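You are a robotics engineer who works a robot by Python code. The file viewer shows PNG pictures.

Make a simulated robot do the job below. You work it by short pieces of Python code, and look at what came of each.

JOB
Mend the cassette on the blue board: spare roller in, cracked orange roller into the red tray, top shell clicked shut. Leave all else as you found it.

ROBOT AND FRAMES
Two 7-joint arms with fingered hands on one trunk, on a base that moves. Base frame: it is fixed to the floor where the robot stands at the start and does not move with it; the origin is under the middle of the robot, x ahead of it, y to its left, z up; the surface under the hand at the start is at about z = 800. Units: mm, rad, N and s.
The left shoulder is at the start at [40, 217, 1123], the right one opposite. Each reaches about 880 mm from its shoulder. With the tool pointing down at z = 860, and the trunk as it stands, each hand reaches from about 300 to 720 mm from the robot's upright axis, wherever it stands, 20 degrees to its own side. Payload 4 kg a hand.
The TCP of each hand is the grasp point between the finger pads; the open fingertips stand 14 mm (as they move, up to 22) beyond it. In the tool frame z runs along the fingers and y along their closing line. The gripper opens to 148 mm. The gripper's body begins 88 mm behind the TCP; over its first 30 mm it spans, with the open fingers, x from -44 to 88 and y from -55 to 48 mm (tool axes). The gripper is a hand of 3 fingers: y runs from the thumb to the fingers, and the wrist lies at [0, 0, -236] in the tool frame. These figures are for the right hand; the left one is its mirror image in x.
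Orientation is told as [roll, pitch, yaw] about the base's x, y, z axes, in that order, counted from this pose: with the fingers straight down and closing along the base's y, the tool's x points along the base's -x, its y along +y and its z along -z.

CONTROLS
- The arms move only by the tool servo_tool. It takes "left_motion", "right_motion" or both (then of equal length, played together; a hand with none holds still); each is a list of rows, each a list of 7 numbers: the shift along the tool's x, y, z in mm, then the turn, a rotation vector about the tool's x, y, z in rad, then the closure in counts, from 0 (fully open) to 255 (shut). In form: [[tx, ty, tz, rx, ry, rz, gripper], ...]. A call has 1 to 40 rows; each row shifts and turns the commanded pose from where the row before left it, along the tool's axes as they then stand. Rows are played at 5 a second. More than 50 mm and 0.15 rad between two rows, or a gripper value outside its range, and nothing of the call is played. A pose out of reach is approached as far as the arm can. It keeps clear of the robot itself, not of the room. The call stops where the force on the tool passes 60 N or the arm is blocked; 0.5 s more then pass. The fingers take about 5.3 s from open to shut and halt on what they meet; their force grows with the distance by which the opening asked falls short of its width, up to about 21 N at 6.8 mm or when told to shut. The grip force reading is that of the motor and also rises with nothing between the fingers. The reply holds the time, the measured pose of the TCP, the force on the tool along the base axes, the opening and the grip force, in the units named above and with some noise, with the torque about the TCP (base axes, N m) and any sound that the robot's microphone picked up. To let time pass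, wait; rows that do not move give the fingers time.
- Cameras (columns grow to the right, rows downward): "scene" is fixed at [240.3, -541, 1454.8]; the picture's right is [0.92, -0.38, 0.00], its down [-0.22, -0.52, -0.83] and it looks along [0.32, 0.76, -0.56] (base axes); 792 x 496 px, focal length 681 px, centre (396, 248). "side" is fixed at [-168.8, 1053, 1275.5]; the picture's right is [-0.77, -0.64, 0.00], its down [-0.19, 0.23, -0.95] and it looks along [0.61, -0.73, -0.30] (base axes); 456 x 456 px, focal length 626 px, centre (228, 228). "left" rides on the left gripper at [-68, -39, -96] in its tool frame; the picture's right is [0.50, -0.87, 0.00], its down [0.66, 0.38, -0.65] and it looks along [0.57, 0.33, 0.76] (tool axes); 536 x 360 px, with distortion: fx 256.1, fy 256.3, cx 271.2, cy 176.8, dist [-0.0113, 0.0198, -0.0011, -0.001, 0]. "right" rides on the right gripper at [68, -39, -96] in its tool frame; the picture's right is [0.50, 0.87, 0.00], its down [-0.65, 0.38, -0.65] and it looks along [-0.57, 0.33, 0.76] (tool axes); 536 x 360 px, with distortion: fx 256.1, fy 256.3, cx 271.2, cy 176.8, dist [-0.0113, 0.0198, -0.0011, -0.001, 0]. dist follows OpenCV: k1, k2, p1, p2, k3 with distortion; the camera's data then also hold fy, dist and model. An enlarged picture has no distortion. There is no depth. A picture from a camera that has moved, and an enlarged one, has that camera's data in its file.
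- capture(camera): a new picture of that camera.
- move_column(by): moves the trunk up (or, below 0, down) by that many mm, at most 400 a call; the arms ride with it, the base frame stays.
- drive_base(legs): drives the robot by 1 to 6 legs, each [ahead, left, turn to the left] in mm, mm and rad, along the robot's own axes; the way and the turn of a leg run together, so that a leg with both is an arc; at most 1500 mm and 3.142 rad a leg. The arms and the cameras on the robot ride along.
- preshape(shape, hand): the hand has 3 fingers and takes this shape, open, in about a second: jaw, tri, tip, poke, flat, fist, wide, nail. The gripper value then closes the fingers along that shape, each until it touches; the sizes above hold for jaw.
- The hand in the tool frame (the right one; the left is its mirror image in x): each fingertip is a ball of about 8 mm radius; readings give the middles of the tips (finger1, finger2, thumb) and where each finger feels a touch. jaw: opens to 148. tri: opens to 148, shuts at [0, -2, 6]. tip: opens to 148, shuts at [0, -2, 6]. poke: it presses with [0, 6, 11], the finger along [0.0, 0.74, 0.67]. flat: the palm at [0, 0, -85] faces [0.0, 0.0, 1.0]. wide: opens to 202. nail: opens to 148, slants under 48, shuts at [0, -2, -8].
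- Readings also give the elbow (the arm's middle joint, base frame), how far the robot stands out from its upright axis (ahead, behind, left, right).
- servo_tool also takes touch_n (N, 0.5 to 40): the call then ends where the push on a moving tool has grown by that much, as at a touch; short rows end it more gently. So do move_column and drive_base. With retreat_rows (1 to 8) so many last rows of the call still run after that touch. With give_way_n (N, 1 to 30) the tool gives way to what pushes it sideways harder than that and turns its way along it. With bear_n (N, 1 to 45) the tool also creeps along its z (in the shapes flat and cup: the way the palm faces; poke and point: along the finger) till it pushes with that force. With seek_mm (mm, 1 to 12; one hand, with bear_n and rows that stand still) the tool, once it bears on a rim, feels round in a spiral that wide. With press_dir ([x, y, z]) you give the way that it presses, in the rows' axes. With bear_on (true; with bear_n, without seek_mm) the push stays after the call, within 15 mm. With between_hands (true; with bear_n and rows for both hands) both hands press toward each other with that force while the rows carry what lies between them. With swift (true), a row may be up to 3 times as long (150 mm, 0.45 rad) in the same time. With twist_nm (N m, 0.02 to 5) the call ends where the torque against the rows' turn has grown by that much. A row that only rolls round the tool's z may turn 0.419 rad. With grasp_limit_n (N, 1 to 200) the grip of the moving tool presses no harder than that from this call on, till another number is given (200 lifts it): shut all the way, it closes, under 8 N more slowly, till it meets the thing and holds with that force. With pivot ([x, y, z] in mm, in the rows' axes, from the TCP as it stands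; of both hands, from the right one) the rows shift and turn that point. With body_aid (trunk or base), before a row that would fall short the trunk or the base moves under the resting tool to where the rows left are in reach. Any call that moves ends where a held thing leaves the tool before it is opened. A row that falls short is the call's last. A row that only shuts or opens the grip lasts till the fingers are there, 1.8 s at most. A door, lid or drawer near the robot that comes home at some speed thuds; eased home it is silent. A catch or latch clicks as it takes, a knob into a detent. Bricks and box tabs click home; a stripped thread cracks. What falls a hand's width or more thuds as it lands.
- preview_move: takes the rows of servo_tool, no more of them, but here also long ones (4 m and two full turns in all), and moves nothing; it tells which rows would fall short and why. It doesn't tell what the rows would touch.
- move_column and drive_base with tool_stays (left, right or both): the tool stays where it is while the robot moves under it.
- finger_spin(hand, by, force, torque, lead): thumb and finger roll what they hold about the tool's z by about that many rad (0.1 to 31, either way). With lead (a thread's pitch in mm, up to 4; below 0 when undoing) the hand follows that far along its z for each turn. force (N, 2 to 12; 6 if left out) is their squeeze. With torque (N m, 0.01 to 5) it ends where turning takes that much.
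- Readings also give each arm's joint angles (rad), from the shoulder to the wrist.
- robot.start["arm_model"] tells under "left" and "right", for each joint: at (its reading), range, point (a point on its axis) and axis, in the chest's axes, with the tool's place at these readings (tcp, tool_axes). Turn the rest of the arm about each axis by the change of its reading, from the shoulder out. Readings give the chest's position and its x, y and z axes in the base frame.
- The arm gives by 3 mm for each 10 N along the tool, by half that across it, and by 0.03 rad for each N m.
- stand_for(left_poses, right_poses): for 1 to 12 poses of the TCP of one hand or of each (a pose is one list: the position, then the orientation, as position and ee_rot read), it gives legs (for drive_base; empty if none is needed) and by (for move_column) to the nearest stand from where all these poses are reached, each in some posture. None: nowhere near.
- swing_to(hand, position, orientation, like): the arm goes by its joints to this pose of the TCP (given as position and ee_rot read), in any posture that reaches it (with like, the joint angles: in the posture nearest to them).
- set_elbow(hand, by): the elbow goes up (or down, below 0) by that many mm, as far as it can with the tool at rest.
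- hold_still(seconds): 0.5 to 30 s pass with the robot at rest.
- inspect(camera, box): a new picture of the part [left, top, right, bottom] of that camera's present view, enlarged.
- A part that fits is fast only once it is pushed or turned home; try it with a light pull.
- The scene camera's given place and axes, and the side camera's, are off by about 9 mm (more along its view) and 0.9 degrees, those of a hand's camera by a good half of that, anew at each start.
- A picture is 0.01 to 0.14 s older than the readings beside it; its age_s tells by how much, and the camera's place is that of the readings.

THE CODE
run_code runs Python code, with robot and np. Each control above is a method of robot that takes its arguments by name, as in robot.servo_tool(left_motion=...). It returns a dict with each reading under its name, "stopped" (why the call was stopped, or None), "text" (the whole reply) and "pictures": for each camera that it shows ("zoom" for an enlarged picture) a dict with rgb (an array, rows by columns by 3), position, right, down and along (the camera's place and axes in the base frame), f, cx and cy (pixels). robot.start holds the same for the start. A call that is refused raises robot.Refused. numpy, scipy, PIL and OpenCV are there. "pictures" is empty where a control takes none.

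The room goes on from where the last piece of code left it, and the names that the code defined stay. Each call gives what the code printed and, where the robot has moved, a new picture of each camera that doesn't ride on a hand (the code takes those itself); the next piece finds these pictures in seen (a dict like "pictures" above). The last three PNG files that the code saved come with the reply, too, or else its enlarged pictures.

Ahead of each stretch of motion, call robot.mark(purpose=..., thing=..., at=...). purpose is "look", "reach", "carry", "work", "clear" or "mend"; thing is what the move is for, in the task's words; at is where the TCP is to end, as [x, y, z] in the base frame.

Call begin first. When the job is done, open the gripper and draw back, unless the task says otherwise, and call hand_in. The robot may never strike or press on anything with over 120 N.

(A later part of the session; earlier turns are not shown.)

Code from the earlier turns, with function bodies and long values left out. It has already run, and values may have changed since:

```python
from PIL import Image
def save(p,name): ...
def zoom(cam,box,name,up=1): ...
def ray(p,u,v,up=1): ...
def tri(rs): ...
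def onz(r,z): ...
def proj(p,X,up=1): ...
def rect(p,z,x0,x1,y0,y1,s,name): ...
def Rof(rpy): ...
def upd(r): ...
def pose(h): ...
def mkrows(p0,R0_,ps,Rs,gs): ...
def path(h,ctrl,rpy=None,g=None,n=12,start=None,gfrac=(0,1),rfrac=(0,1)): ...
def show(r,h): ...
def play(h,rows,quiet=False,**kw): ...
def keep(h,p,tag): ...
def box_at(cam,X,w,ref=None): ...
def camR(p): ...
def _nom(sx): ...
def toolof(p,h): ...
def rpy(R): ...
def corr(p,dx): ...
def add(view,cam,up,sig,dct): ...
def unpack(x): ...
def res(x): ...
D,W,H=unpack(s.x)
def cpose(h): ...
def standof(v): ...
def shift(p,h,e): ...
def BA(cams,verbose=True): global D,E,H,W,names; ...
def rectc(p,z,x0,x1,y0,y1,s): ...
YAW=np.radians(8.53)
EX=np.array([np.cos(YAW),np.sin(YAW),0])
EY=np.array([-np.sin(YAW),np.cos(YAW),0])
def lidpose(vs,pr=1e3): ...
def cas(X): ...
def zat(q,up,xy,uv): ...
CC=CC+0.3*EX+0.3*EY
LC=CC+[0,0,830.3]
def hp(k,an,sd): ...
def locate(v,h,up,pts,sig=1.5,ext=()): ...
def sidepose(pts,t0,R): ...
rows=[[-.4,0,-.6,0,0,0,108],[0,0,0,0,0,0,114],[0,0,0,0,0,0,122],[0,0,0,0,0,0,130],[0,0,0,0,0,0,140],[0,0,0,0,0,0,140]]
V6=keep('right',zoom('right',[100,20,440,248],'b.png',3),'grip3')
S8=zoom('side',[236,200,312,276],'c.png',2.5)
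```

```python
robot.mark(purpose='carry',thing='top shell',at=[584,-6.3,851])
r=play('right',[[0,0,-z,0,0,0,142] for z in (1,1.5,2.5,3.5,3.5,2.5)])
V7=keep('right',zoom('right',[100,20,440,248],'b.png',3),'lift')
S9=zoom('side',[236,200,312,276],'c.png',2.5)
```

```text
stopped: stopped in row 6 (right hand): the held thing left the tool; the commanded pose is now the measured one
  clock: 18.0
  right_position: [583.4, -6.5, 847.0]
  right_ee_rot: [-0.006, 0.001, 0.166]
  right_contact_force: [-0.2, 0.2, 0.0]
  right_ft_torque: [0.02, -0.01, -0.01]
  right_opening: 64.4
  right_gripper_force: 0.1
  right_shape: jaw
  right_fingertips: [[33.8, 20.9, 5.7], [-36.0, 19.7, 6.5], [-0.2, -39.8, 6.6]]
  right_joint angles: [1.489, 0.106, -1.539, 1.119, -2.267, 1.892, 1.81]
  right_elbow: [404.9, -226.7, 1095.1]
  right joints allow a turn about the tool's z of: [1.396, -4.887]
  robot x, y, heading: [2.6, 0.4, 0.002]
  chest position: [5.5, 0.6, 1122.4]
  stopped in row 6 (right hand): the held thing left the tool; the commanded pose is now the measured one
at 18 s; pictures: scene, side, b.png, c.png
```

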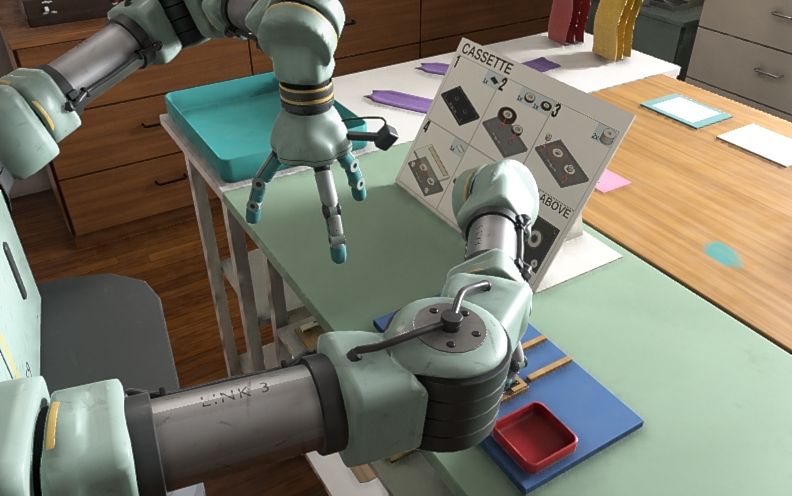

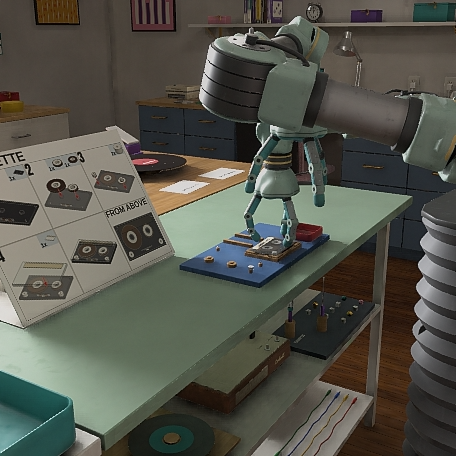

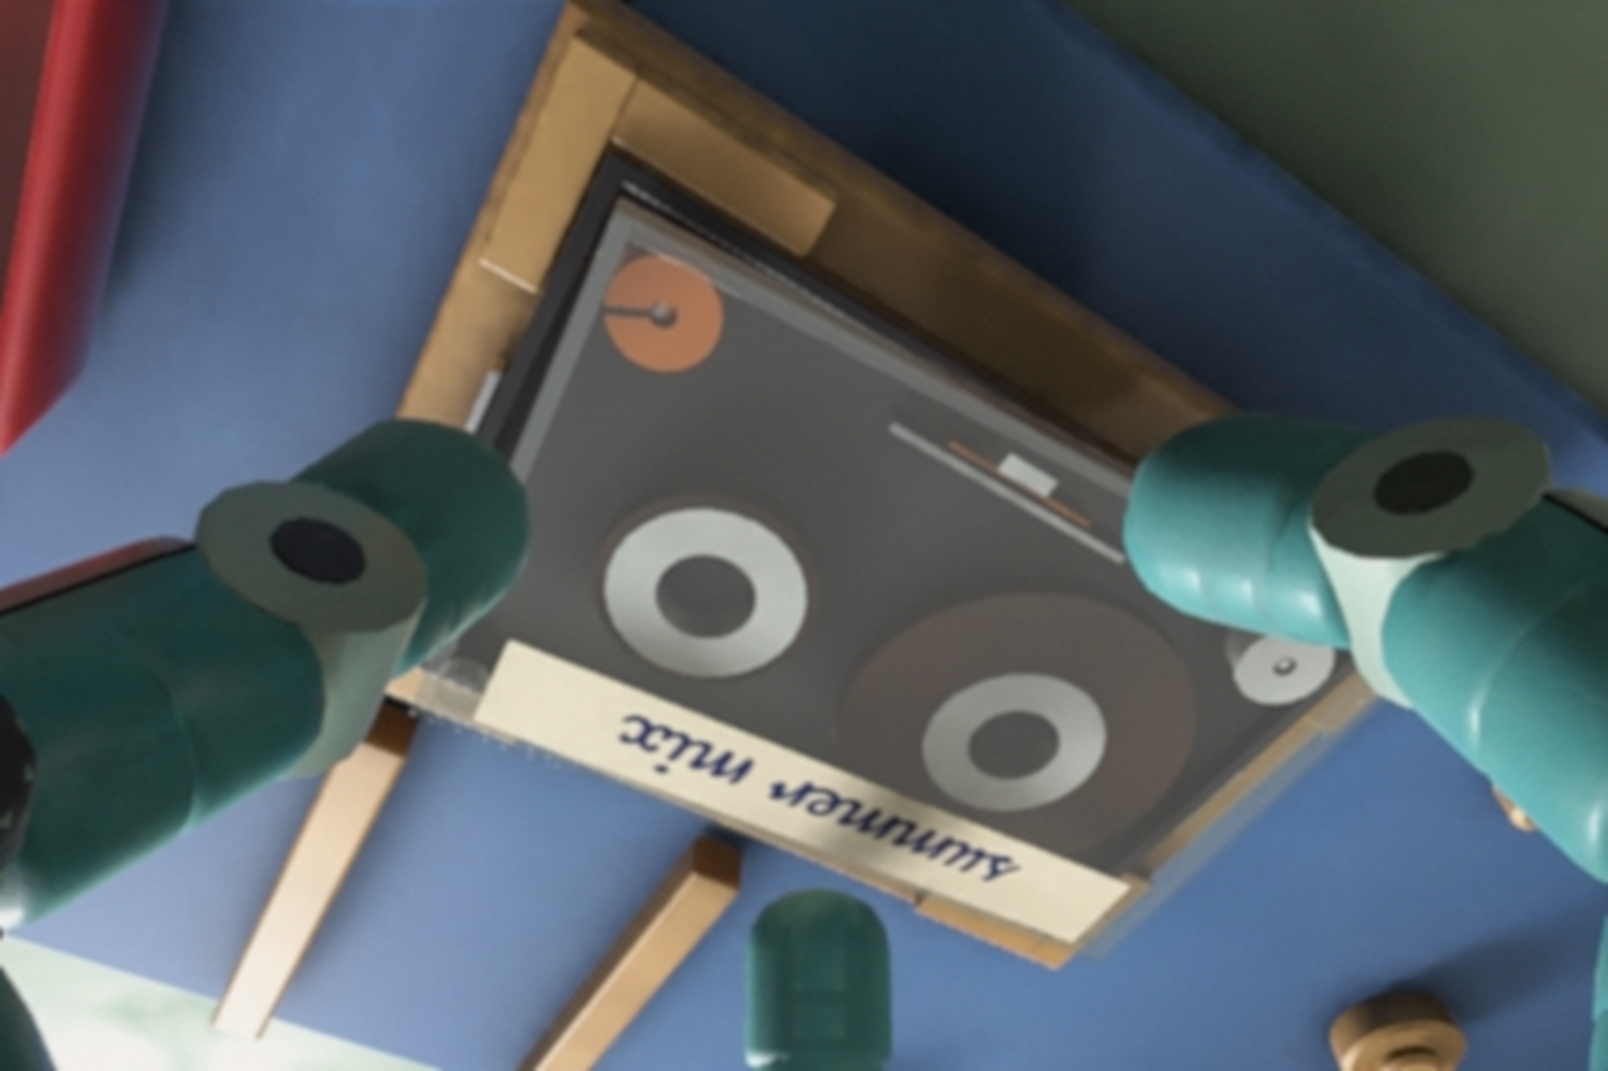

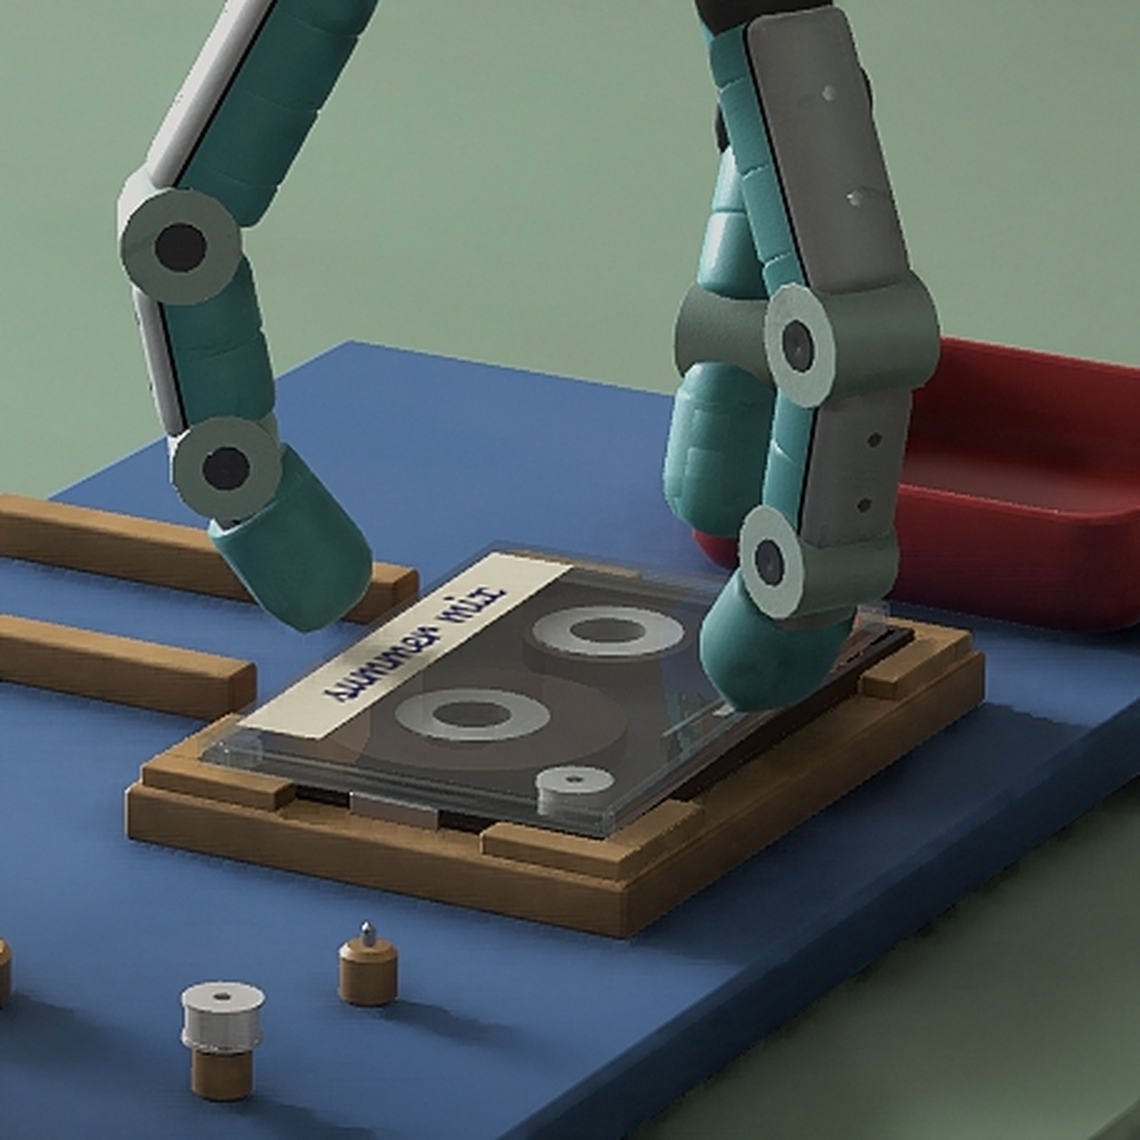

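```python
qs=corr(S8,D['side'])
q6,t6,R6=locate(V6,'right',3,dict(n1=(847,244),n2=(461,311),n4=(926,978),sh1=(903,484),sh2=(1156,623),white=(1326,732),orange=(654,364),cFL=(1076,1037)))
x6=lidpose([(q6,3,dict(labNR=(488,701),labFR=(450,784),labFL=(1094,1012),labNL=(1155,956))),(qs,2.5,dict(labNR=(577,565),labFR=(498,552),labFL=(242,725),labNL=(327,739)))],pr=5)
q7,t7,R7=locate(V7,'right',3,dict(n1=(837,203),n2=(480,262),n4=(916,909),sh1=(890,427),sh2=(1124,560),white=(1285,665),orange=(663,314),cFL=(1056,968)))
x7=lidpose([(q7,3,dict(labNR=(508,638),labFR=(472,719),labFL=(1071,945),labNL=(1131,888))),(qs,2.5,dict(labNR=(574,566),labFR=(495,553),labFL=(236,725),labNL=(321,739)))],pr=5)
im=Image.fromarray(np.asarray(S9['rgb']).astype(np.uint8)).crop((55,160,175,280)).resize((1200,1200),Image.LANCZOS); im.save('a.png')
```

```text
locate [-0.47  0.43  1.62 -0.31  1.7  -0.03] rms 0.85 tcp [584.1   -6.47 836.51] [ -0.34  -9.29 836.51] [ -6.71   2.5  164.97]
lid shift (x',y',z) [-0.13  3.46 -0.19] rot mrad [ 0.89 -1.36 56.75] rms 0.66
locate [-0.14  0.18  0.17  1.16  0.26 -0.01] rms 0.75 tcp [583.43  -6.21 848.64] [ -0.96  -8.93 848.64] [ -3.85   2.02 166.25]
lid shift (x',y',z) [ 0.32  4.11 -0.15] rot mrad [ 1.29 -1.47 52.7 ] rms 0.74
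at 18 s; pictures: a.png
```

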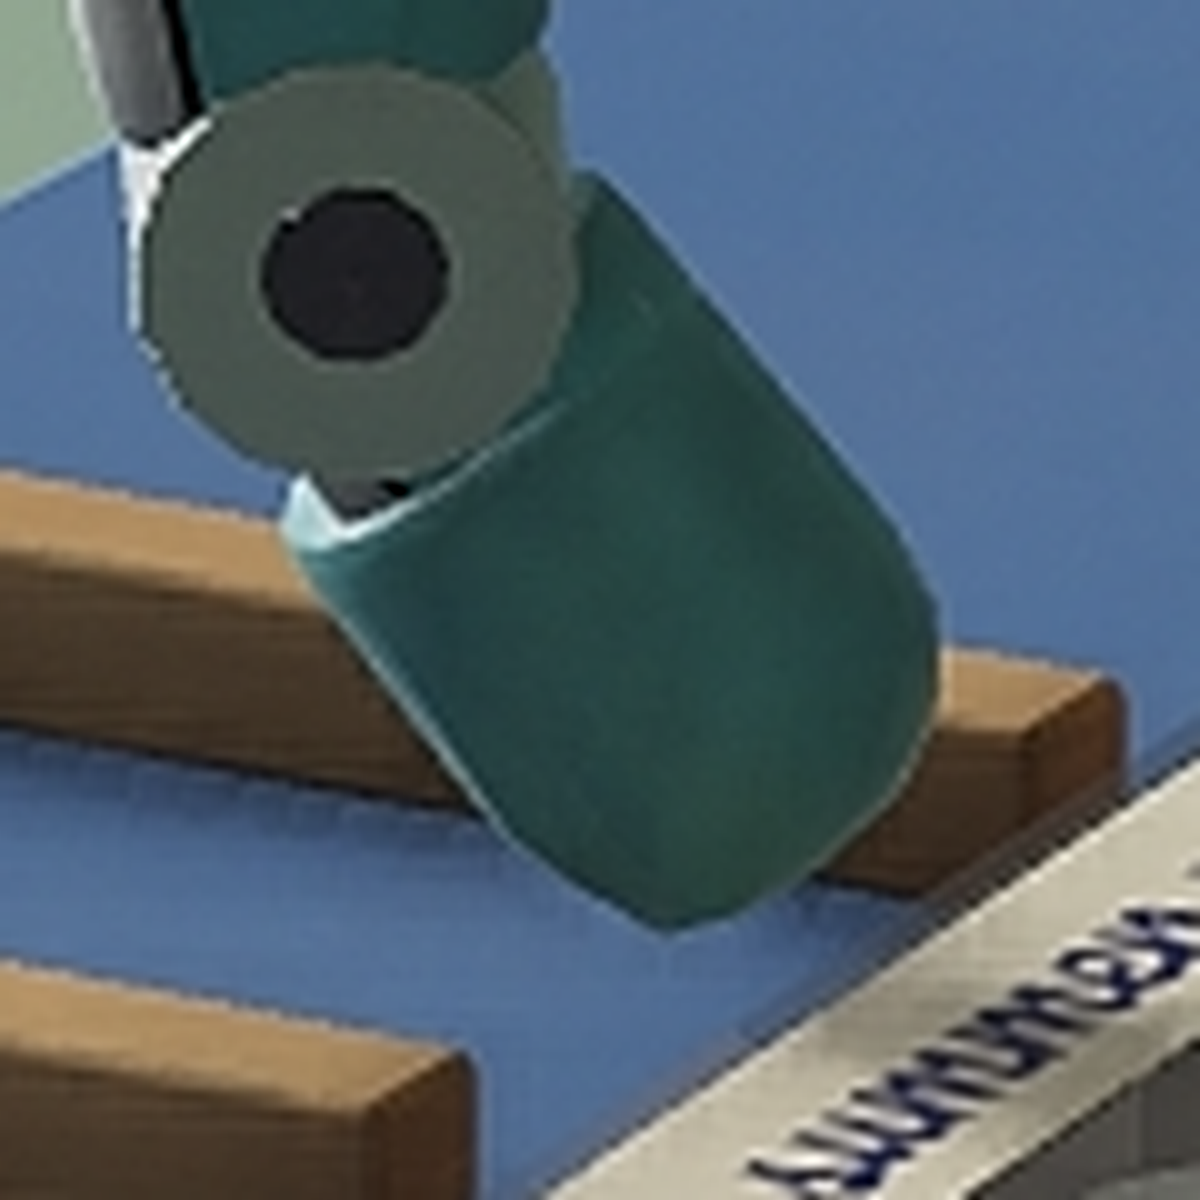

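```python
def at(x,y,z): return CC+x*EX+y*EY+[0,0,z]
T=at(1.4,-16.5,836.2)
robot.mark(purpose='mend',thing='top shell',at=list(T))
rows=path('right',[at(1.4,-16.5,848),at(1.4,-16.5,847),at(1.4,-16.5,843),T],[0,0,YAW+.05],g=120,n=10,start=(t7,R7),gfrac=(0,.2),rfrac=(0,.5))
r=play('right',rows,touch_n=4)
V8=keep('right',zoom('right',[100,20,440,248],'b.png',3),'down4')
S10=zoom('side',[236,200,312,276],'c.png',2.5)
```

```text
stopped: None
  clock: 20.3
  right_position: [586.5, -12.8, 836.3]
  right_ee_rot: [-0.001, 0.001, 0.199]
  right_contact_force: [-0.1, 0.0, 1.0]
  right_ft_torque: [0.05, 0.0, 0.01]
  right_opening: 76.9
  right_gripper_force: 0.0
  right_shape: jaw
  right_fingertips: [[40.7, 23.5, 6.9], [-40.2, 22.7, 6.1], [0.4, -46.3, 6.9]]
  right_touch: [-, [-38.7, 26.6, 15.3], -]
  right_joint angles: [1.47, 0.119, -1.545, 1.112, -2.264, 1.866, 1.772]
  right_elbow: [403.5, -230.8, 1082.2]
  right joints allow a turn about the tool's z of: [1.396, -4.887]
  robot x, y, heading: [2.6, 0.4, 0.002]
  chest position: [5.6, 0.6, 1122.4]
at 20 s; pictures: scene, side, b.png, c.png
```

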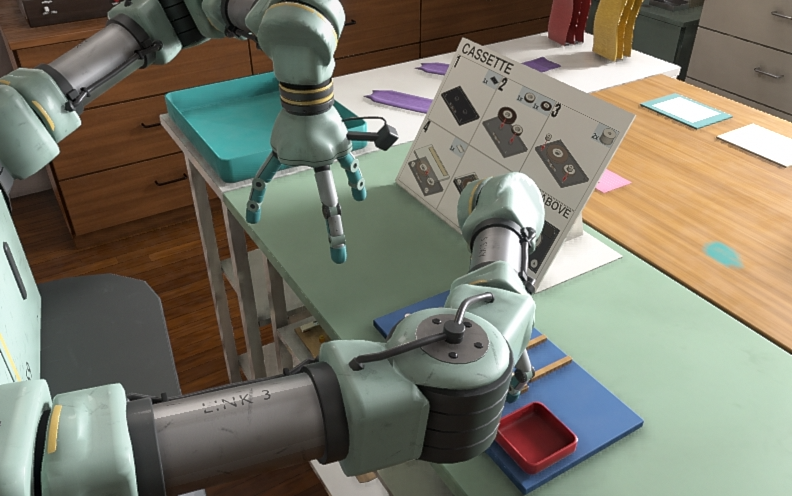

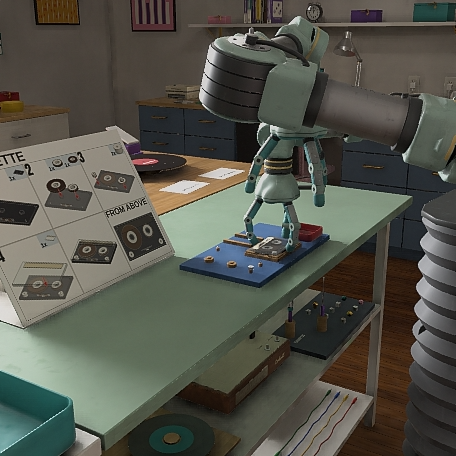

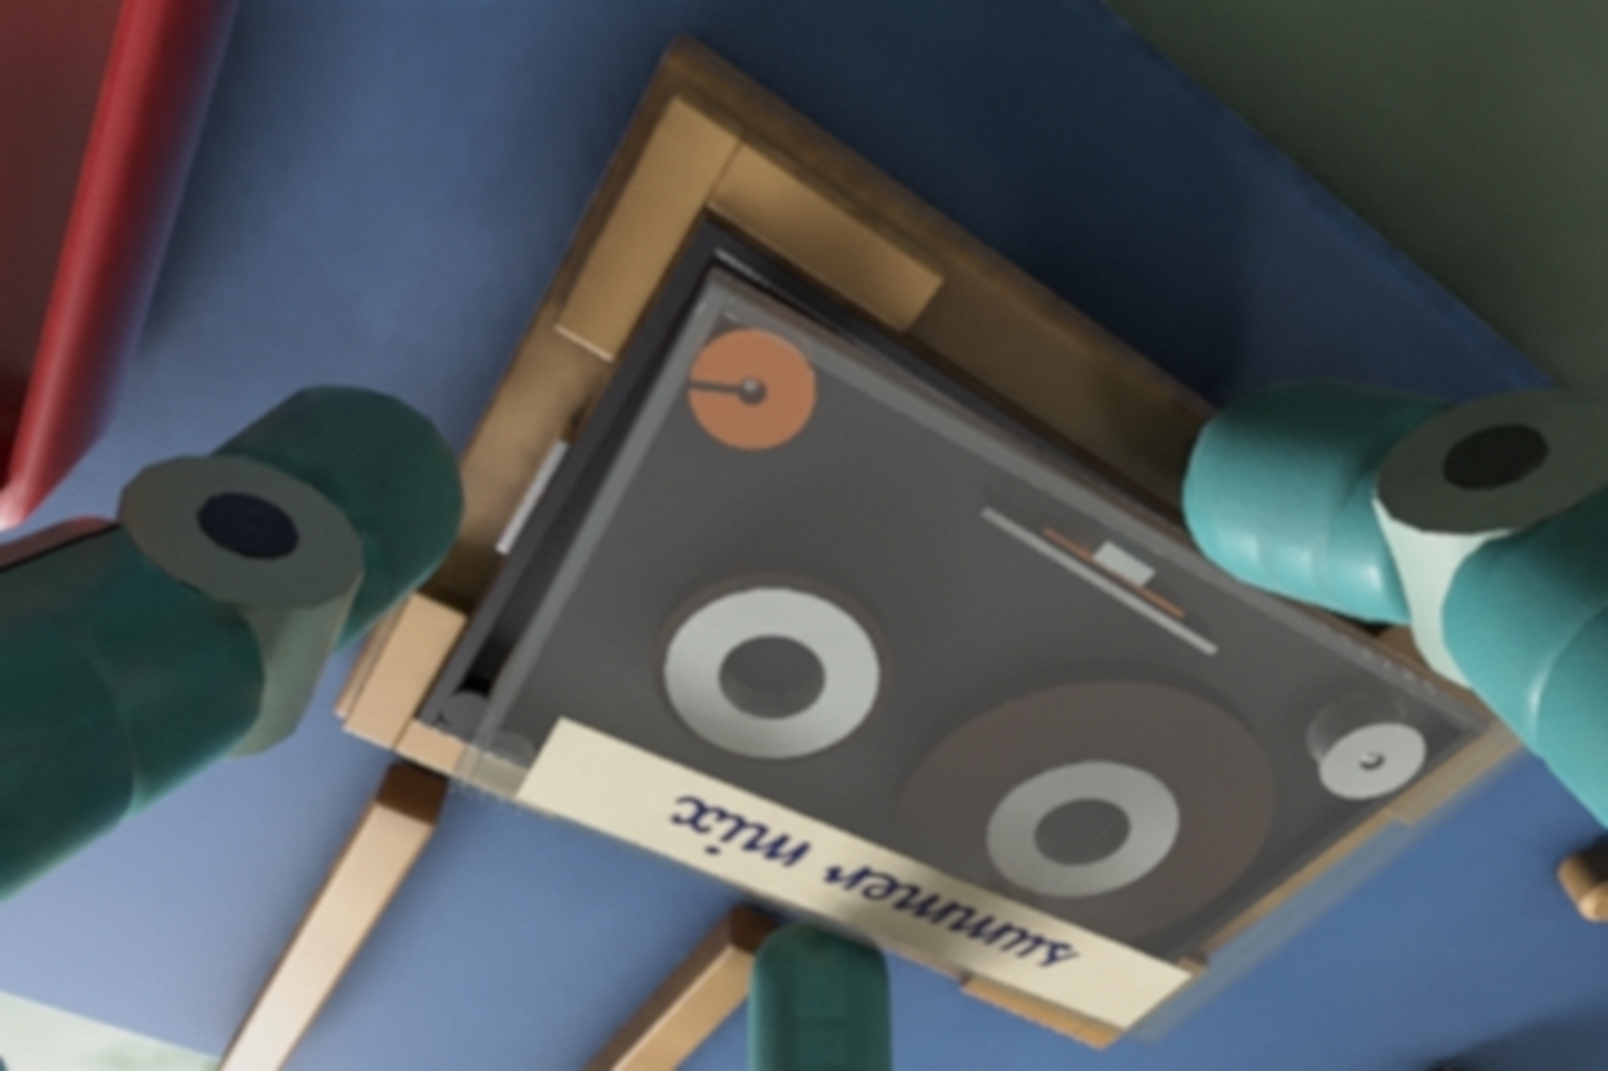

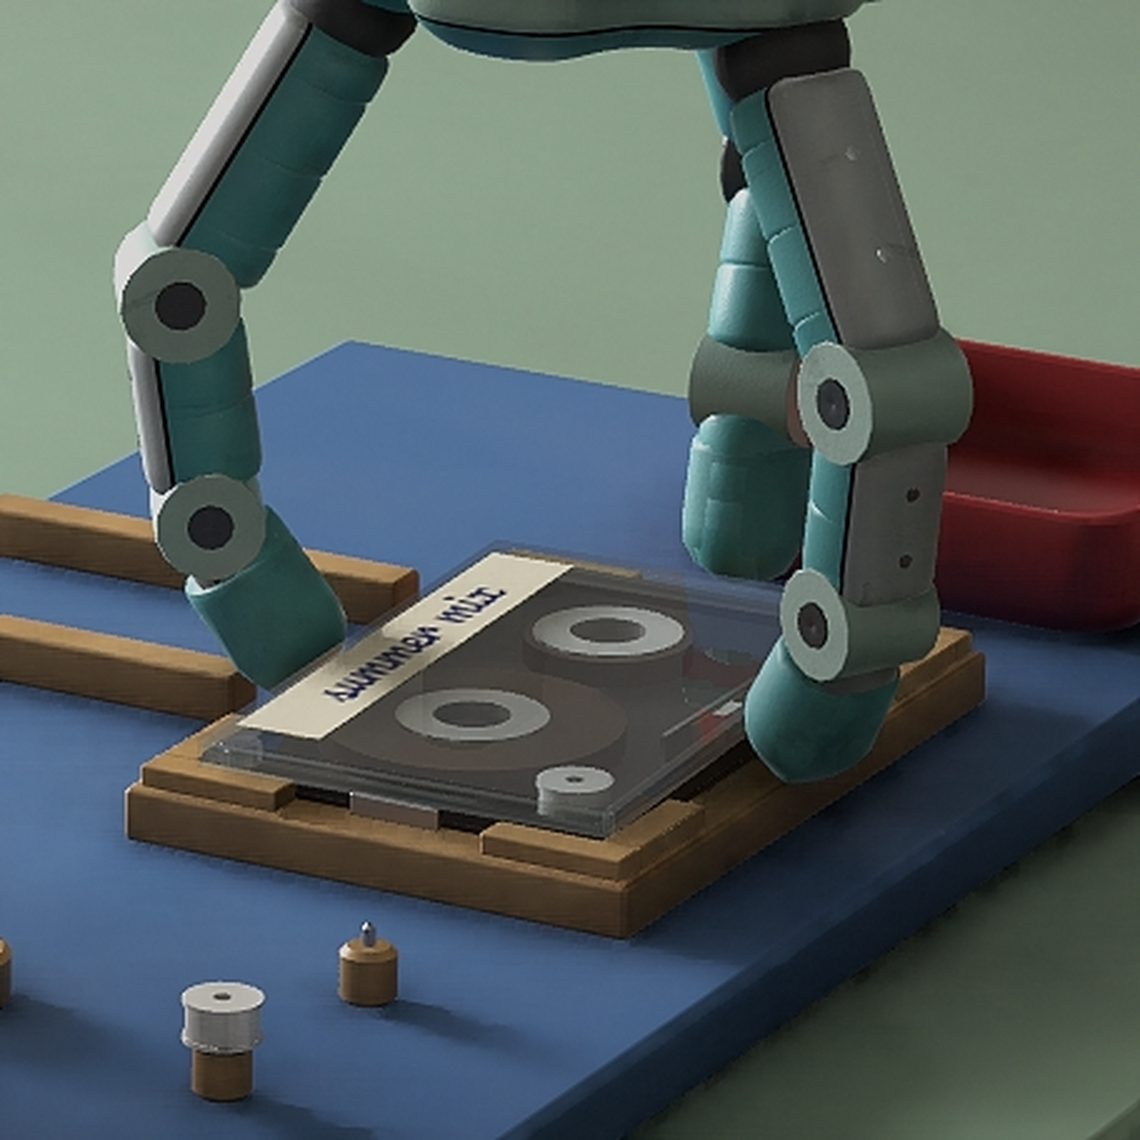

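```python
robot.mark(purpose='reach',thing='top shell',at=list(T))
r=play('right',[[0,0,0,0,0,0,126],[0,0,.6,0,0,0,131],[0,0,0,0,0,0,137],[0,0,0,0,0,0,137],[0,0,0,0,0,0,137]],grasp_limit_n=6)
V9=keep('right',zoom('right',[100,20,440,248],'b.png',3),'grip4')
S11=zoom('side',[236,200,312,276],'c.png',2.5)
```

```text
stopped: None
  clock: 21.9
  right_position: [586.7, -12.8, 836.3]
  right_ee_rot: [-0.001, 0.0, 0.199]
  right_contact_force: [-0.2, 0.1, 1.7]
  right_mean force: [0.0, -0.33, 1.03]
  right_ft_torque: [0.03, 0.01, 0.0]
  right_opening: 70.1
  right_gripper_force: 0.2
  right_shape: jaw
  right_fingertips: [[37.9, 21.9, 5.5], [-38.5, 21.8, 6.4], [-0.3, -42.0, 6.9]]
  right_touch: [[32.7, 22.2, 7.2], [-32.0, 22.1, 6.9], -]
  right_joint angles: [1.47, 0.119, -1.545, 1.112, -2.264, 1.864, 1.772]
  right_elbow: [403.5, -230.8, 1082.2]
  right joints allow a turn about the tool's z of: [1.396, -4.887]
  robot x, y, heading: [2.6, 0.4, 0.002]
  chest position: [5.4, 0.4, 1122.4]
at 22 s; pictures: scene, side, b.png, c.png
```

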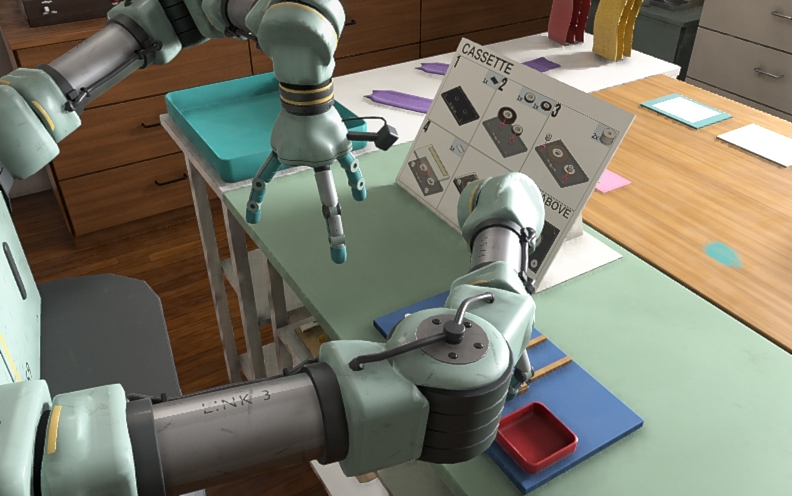

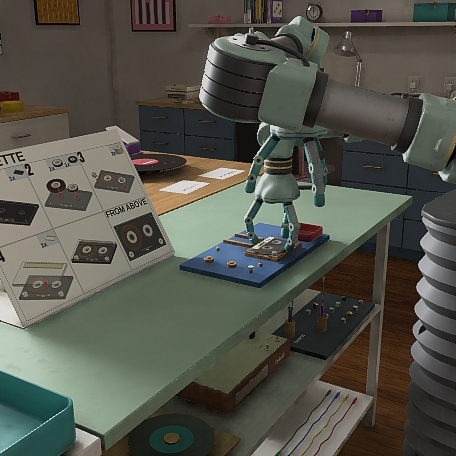

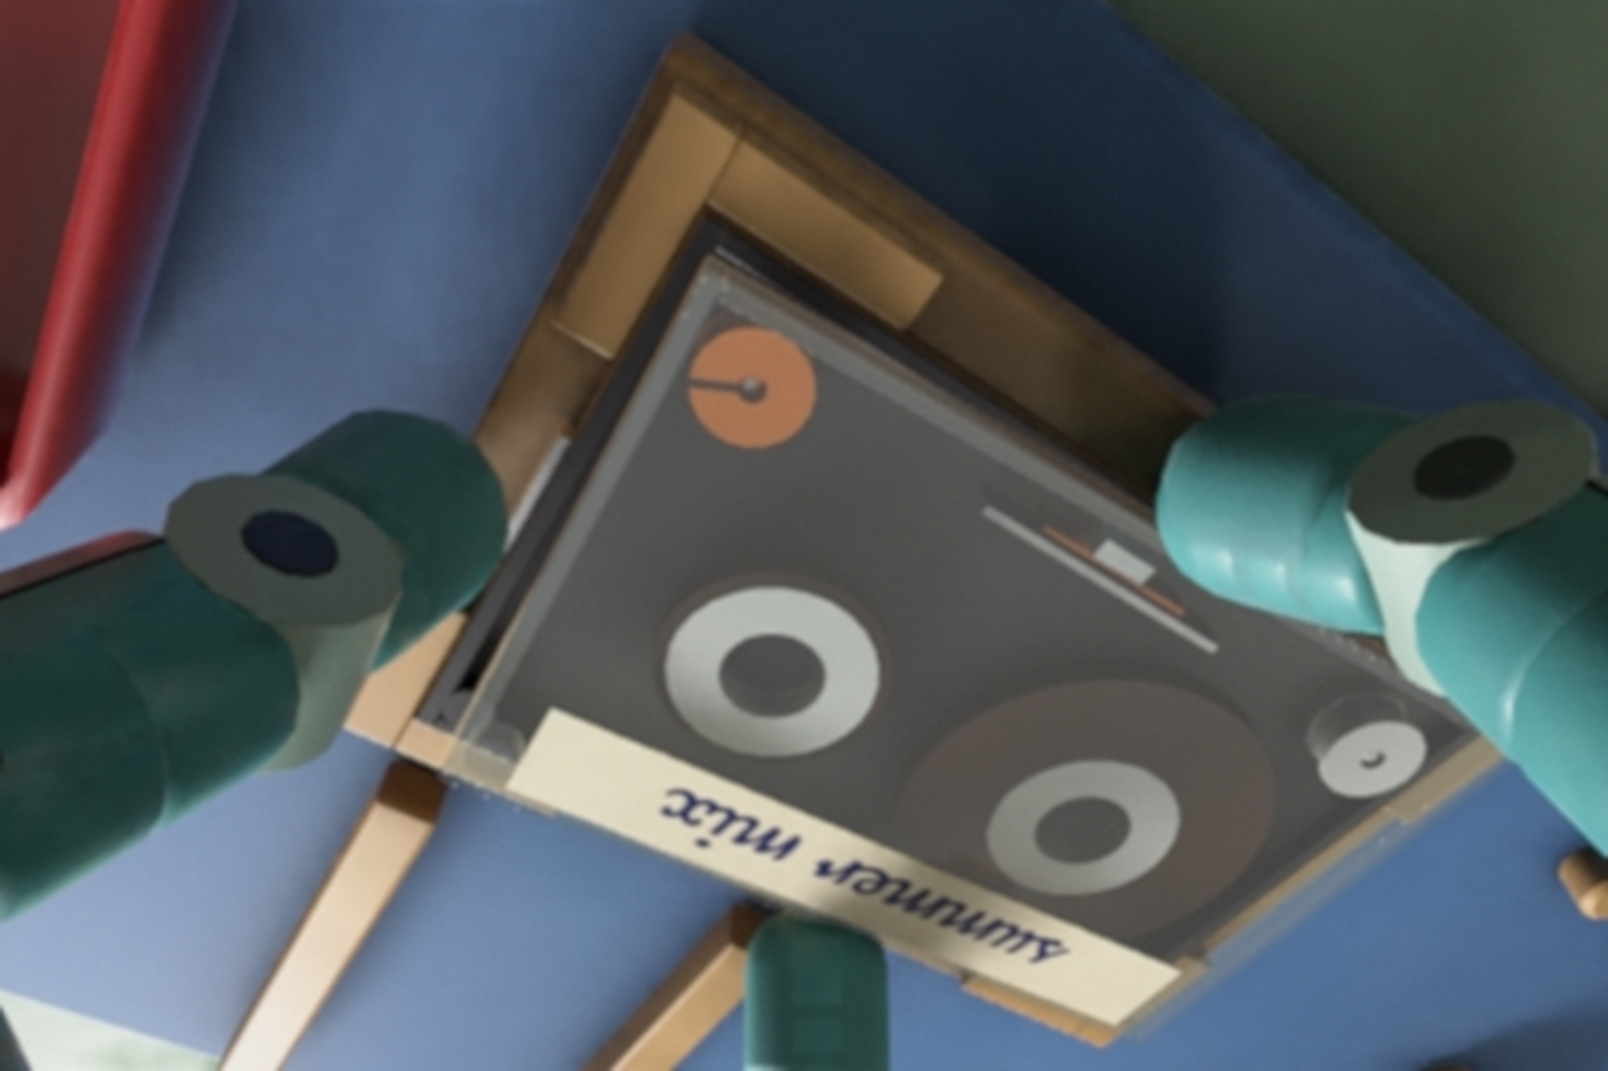

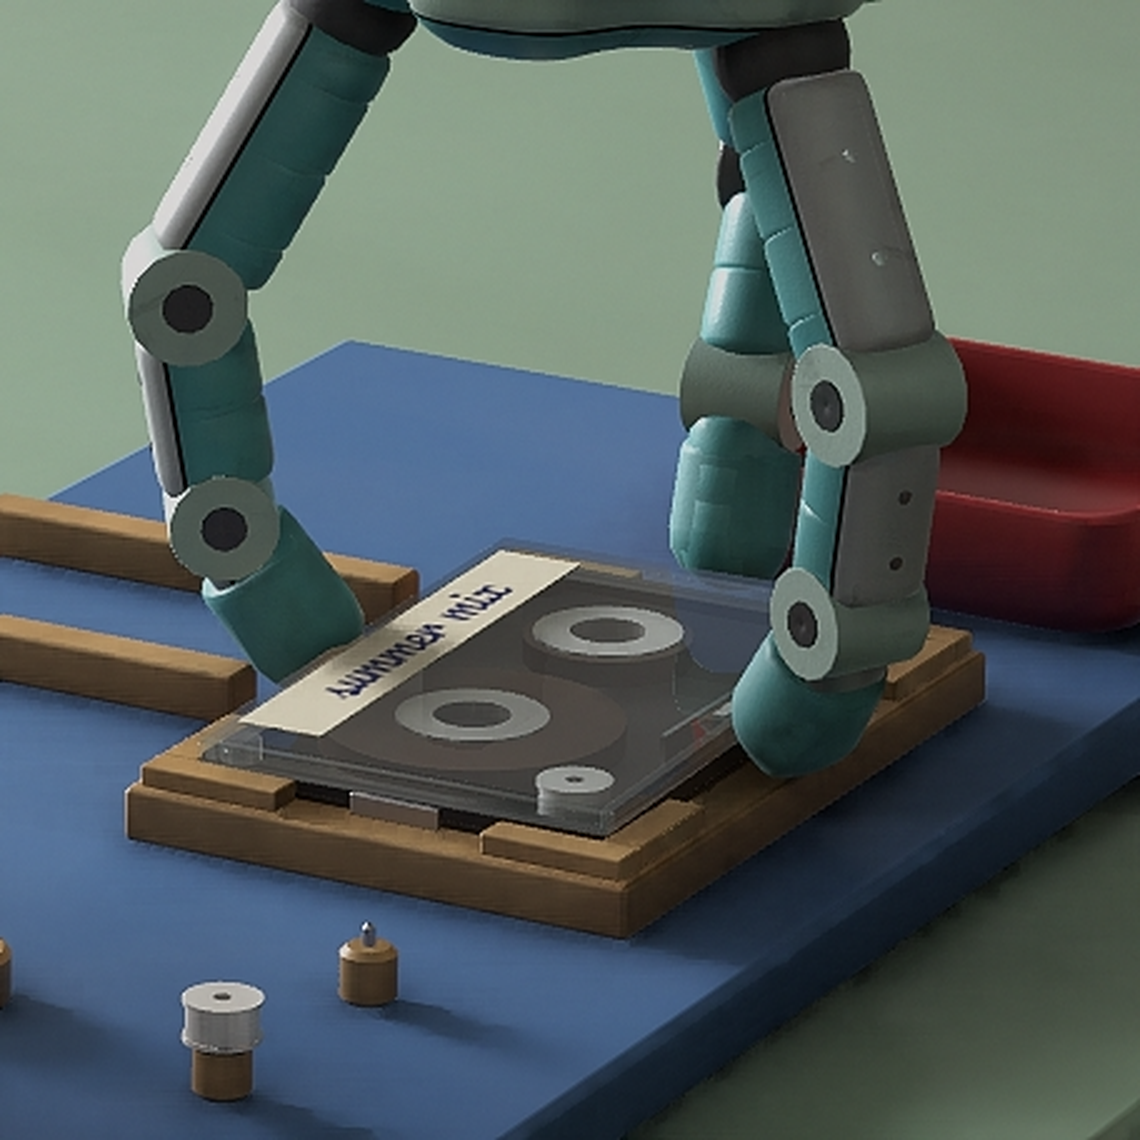

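```python
robot.mark(purpose='carry',thing='top shell',at=list(T+[0,0,5]))
r=play('right',[[0,0,-z,0,0,0,137] for z in (1,1.5,1.5,1)])
V10=keep('right',zoom('right',[100,20,440,248],'b.png',3),'lift4')
S12=zoom('side',[236,200,312,276],'c.png',2.5)
```

```text
stopped: None
  clock: 23.1
  right_position: [585.2, -13.6, 839.3]
  right_ee_rot: [-0.001, 0.0, 0.199]
  right_contact_force: [0.0, -0.5, 1.5]
  right_ft_torque: [0.01, 0.0, -0.01]
  right_opening: 67.8
  right_gripper_force: 0.1
  right_shape: jaw
  right_fingertips: [[36.1, 21.1, 5.9], [-35.4, 22.2, 7.0], [-0.3, -42.0, 6.9]]
  right_touch: [[31.9, 20.7, 11.2], [-32.2, 22.4, 10.6], -]
  right_joint angles: [1.478, 0.12, -1.545, 1.115, -2.26, 1.871, 1.772]
  right_elbow: [404.0, -230.3, 1090.2]
  right joints allow a turn about the tool's z of: [1.396, -4.887]
  robot x, y, heading: [2.6, 0.4, 0.002]
  chest position: [5.3, 0.6, 1122.4]
at 23 s; pictures: scene, side, b.png, c.png
```

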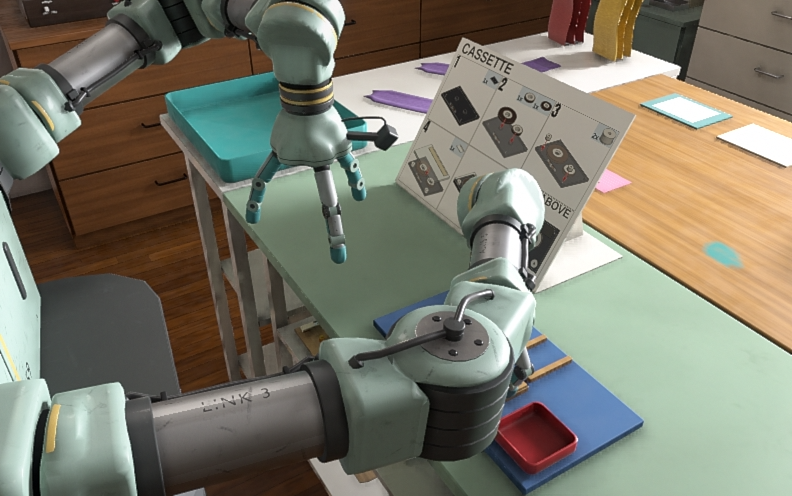

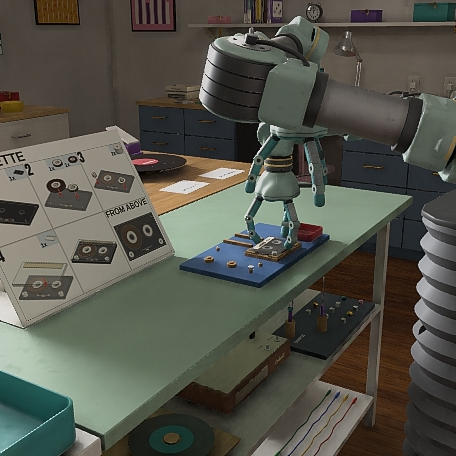

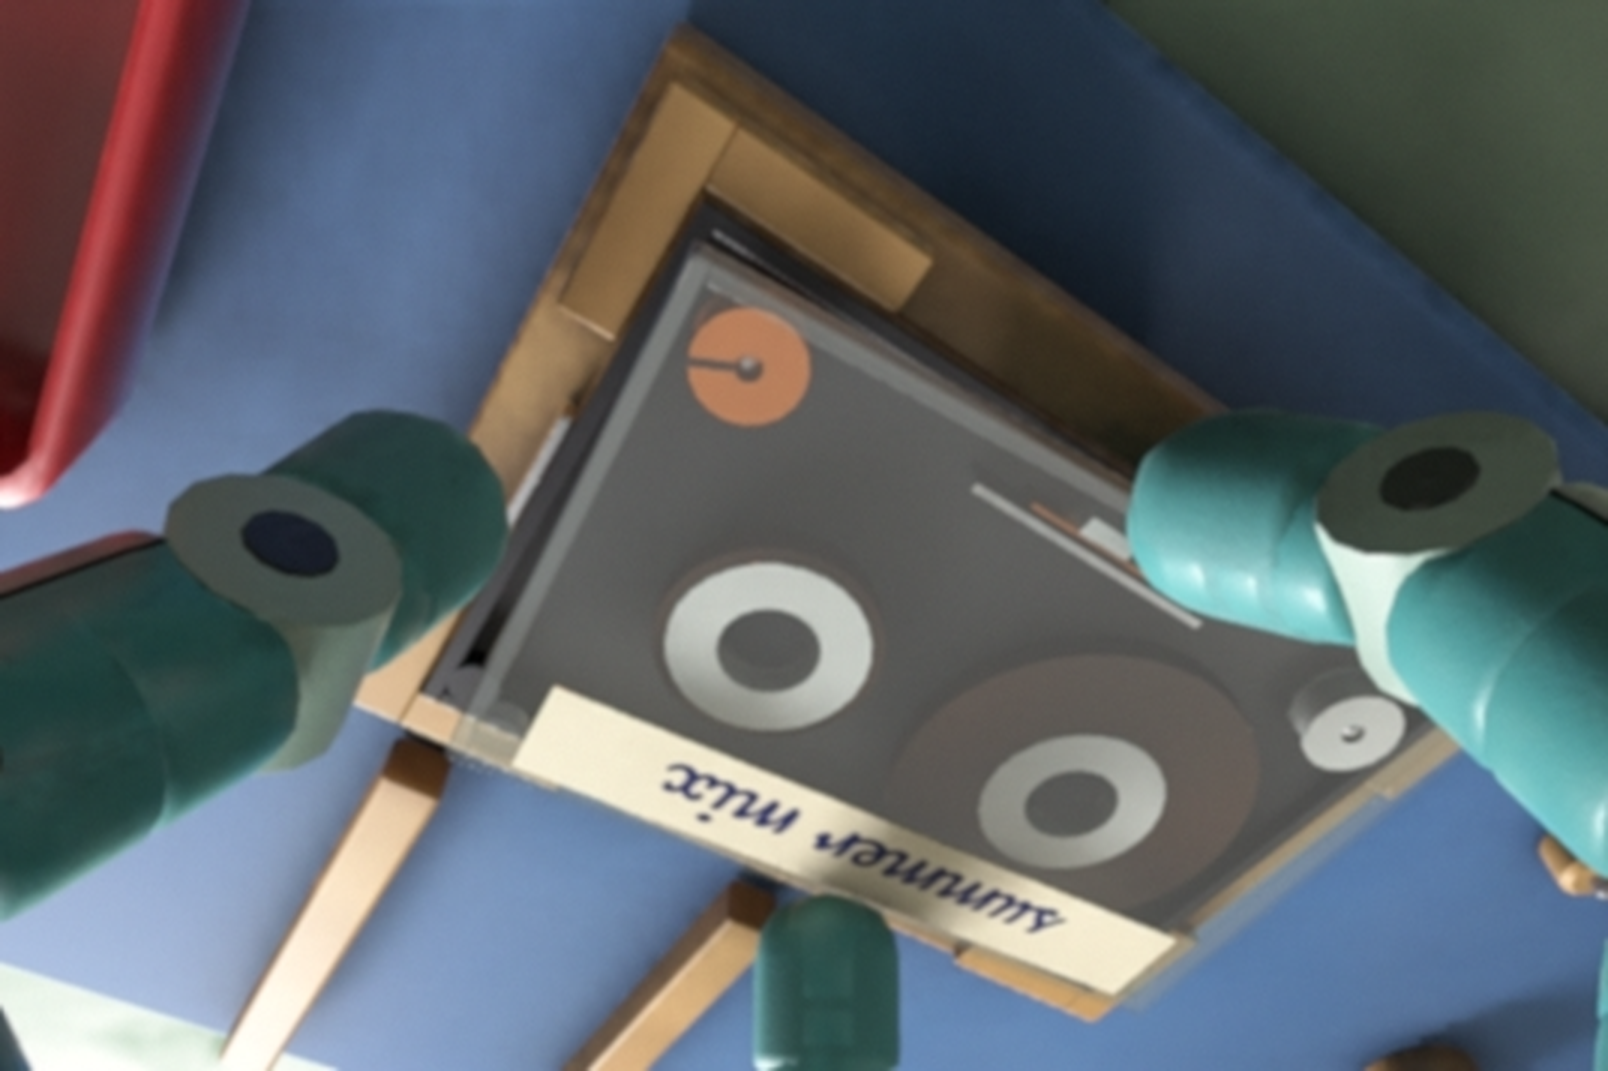

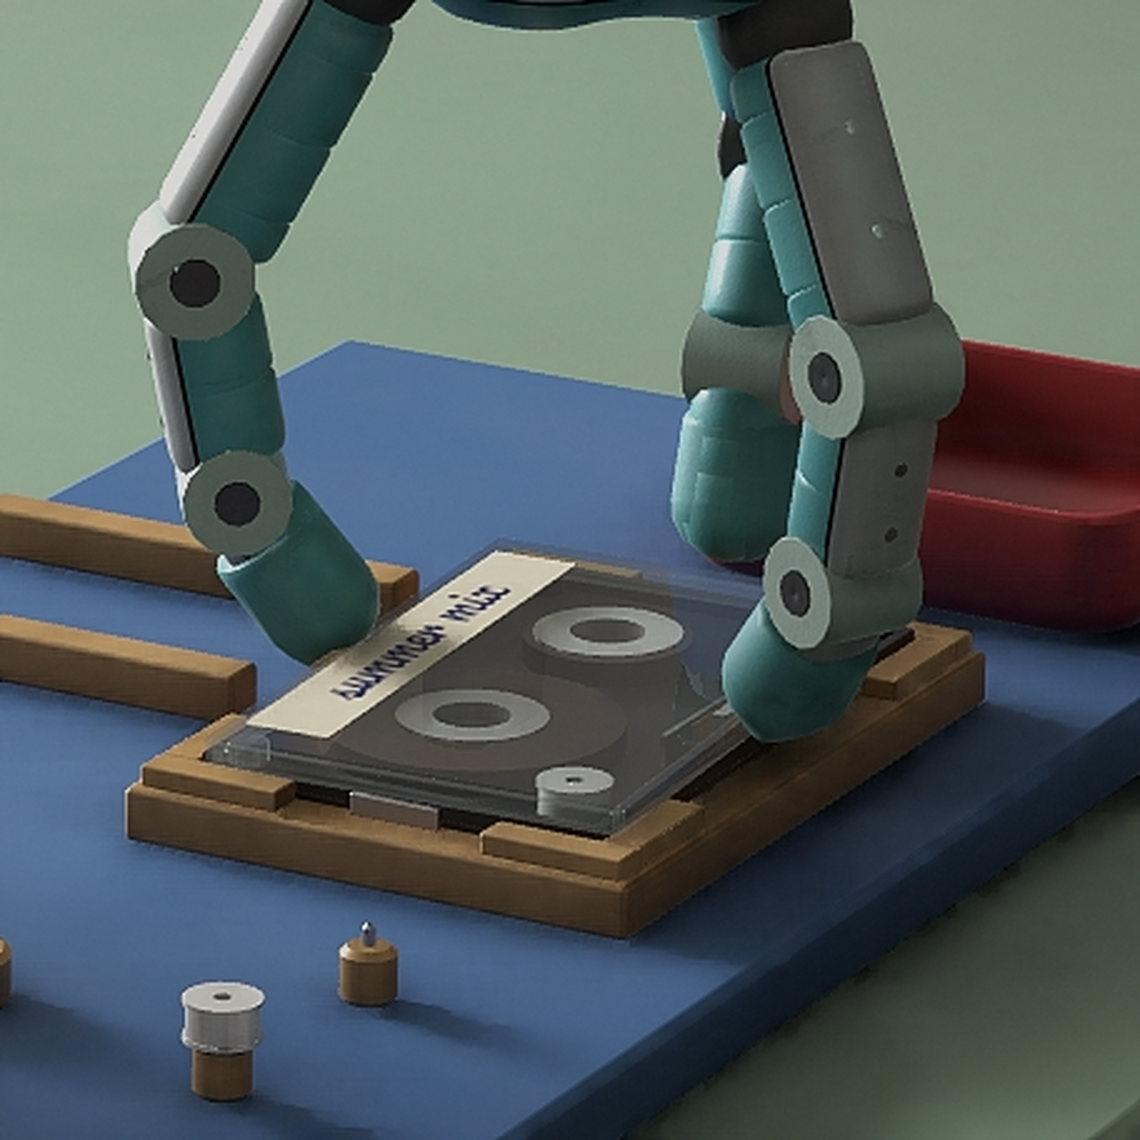

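```python
q9,t9,R9=locate(V9,'right',3,dict(n1=(945,279),n2=(554,325),n4=(961,986),sh1=(982,511),sh2=(1218,650),white=(1372,759),orange=(752,388),cFL=(1102,1046)))
x9=lidpose([(q9,3,dict(labNR=(550,708),labFR=(506,786),labFL=(1115,1024),labNL=(1181,971))),(qs,2.5,dict(labNR=(580,562),labFR=(500,549),labFL=(239,721),labNL=(324,736)))])
q10,t10,R10=locate(V10,'right',3,dict(n1=(933,263),n2=(558,307),n4=(953,961),sh1=(972,487),sh2=(1201,625),white=(1353,733),orange=(748,367),cFL=(1093,1021)))
x10=lidpose([(q10,3,dict(labNR=(553,685),labFR=(511,762),labFL=(1113,994),labNL=(1177,941))),(qs,2.5,dict(labNR=(576,563),labFR=(496,551),labFL=(246,724),labNL=(331,738)))])
dy=x10[5]*1e-3; lc=LC+x10[:3]; ey=EY*np.cos(dy)-EX*np.sin(dy)
T=lc+22.3*ey; T[2]=838
print(T,cas(T))
rows=path('right',[[t10[0],t10[1],862],[t10[0],t10[1],862],[T[0],T[1],862],[T[0],T[1],858],[T[0],T[1],848]],[0,0,YAW+dy+np.pi/3],g=116,n=16,start=(t10,R10),gfrac=(0,.25),rfrac=(.15,.95))
print(np.array(rows)); print(robot.preview_move(right_motion=rows)['text'])
```

```text
locate [-0.34 -0.61  0.46  1.93 -0.56  1.48] rms 0.98 tcp [586.63 -13.32 836.89] [  1.15 -16.44 836.89] [ -0.02   0.61 199.02]
lid shift (x',y',z) [ 0.25  2.9  -0.21] rot mrad [-1.33 -3.33 45.14] rms 0.66
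locate [ 0.08 -0.24  0.    1.02  0.29 -0.24] rms 0.93 tcp [586.1  -13.09 841.58] [  0.66 -16.13 841.58] [ -1.71   0.25 199.39]
lid shift (x',y',z) [-0.1   2.78 -0.09] rot mrad [ 1.34  3.63 65.9 ] rms 0.62
[577.79  27.28 838.  ] [ -1.57  25.03 838.  ]
[[  0.    -0.    -1.12   0.     0.     0.   131.75]
 [  0.     0.03  -2.9    0.     0.     0.   126.5 ]
 [  0.     0.24  -3.81  -0.    -0.    -0.01 121.25]
 [ -0.     0.94  -3.84  -0.    -0.    -0.04 116.  ]
 [ -0.1    2.29  -3.23  -0.    -0.    -0.07 116.  ]
 [ -0.45   4.1   -2.29  -0.    -0.    -0.09 116.  ]
 [ -1.18   5.8   -1.26  -0.    -0.    -0.11 116.  ]
 [ -2.15   6.71  -0.29  -0.    -0.    -0.12 116.  ]
 [ -2.93   6.41   0.56  -0.    -0.    -0.12 116.  ]
 [ -3.11   5.04   1.27  -0.    -0.    -0.12 116.  ]
 [ -2.58   3.22   1.83  -0.    -0.    -0.12 116.  ]
 [ -1.63   1.61   2.2   -0.    -0.    -0.1  116.  ]
 [ -0.74   0.59   2.31  -0.    -0.    -0.08 116.  ]
 [ -0.21   0.14   2.08  -0.    -0.    -0.06 116.  ]
 [ -0.03   0.02   1.49  -0.    -0.    -0.03 116.  ]
 [ -0.     0.     0.55  -0.    -0.    -0.   116.  ]]
every row is in reach
right fingertips at the last pose, as now bent (base frame): [[547.0, -1.0, 840.0], [568.0, 68.0, 840.0], [618.0, 14.0, 840.0]]
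at 23 s; pictures: scene, side
```

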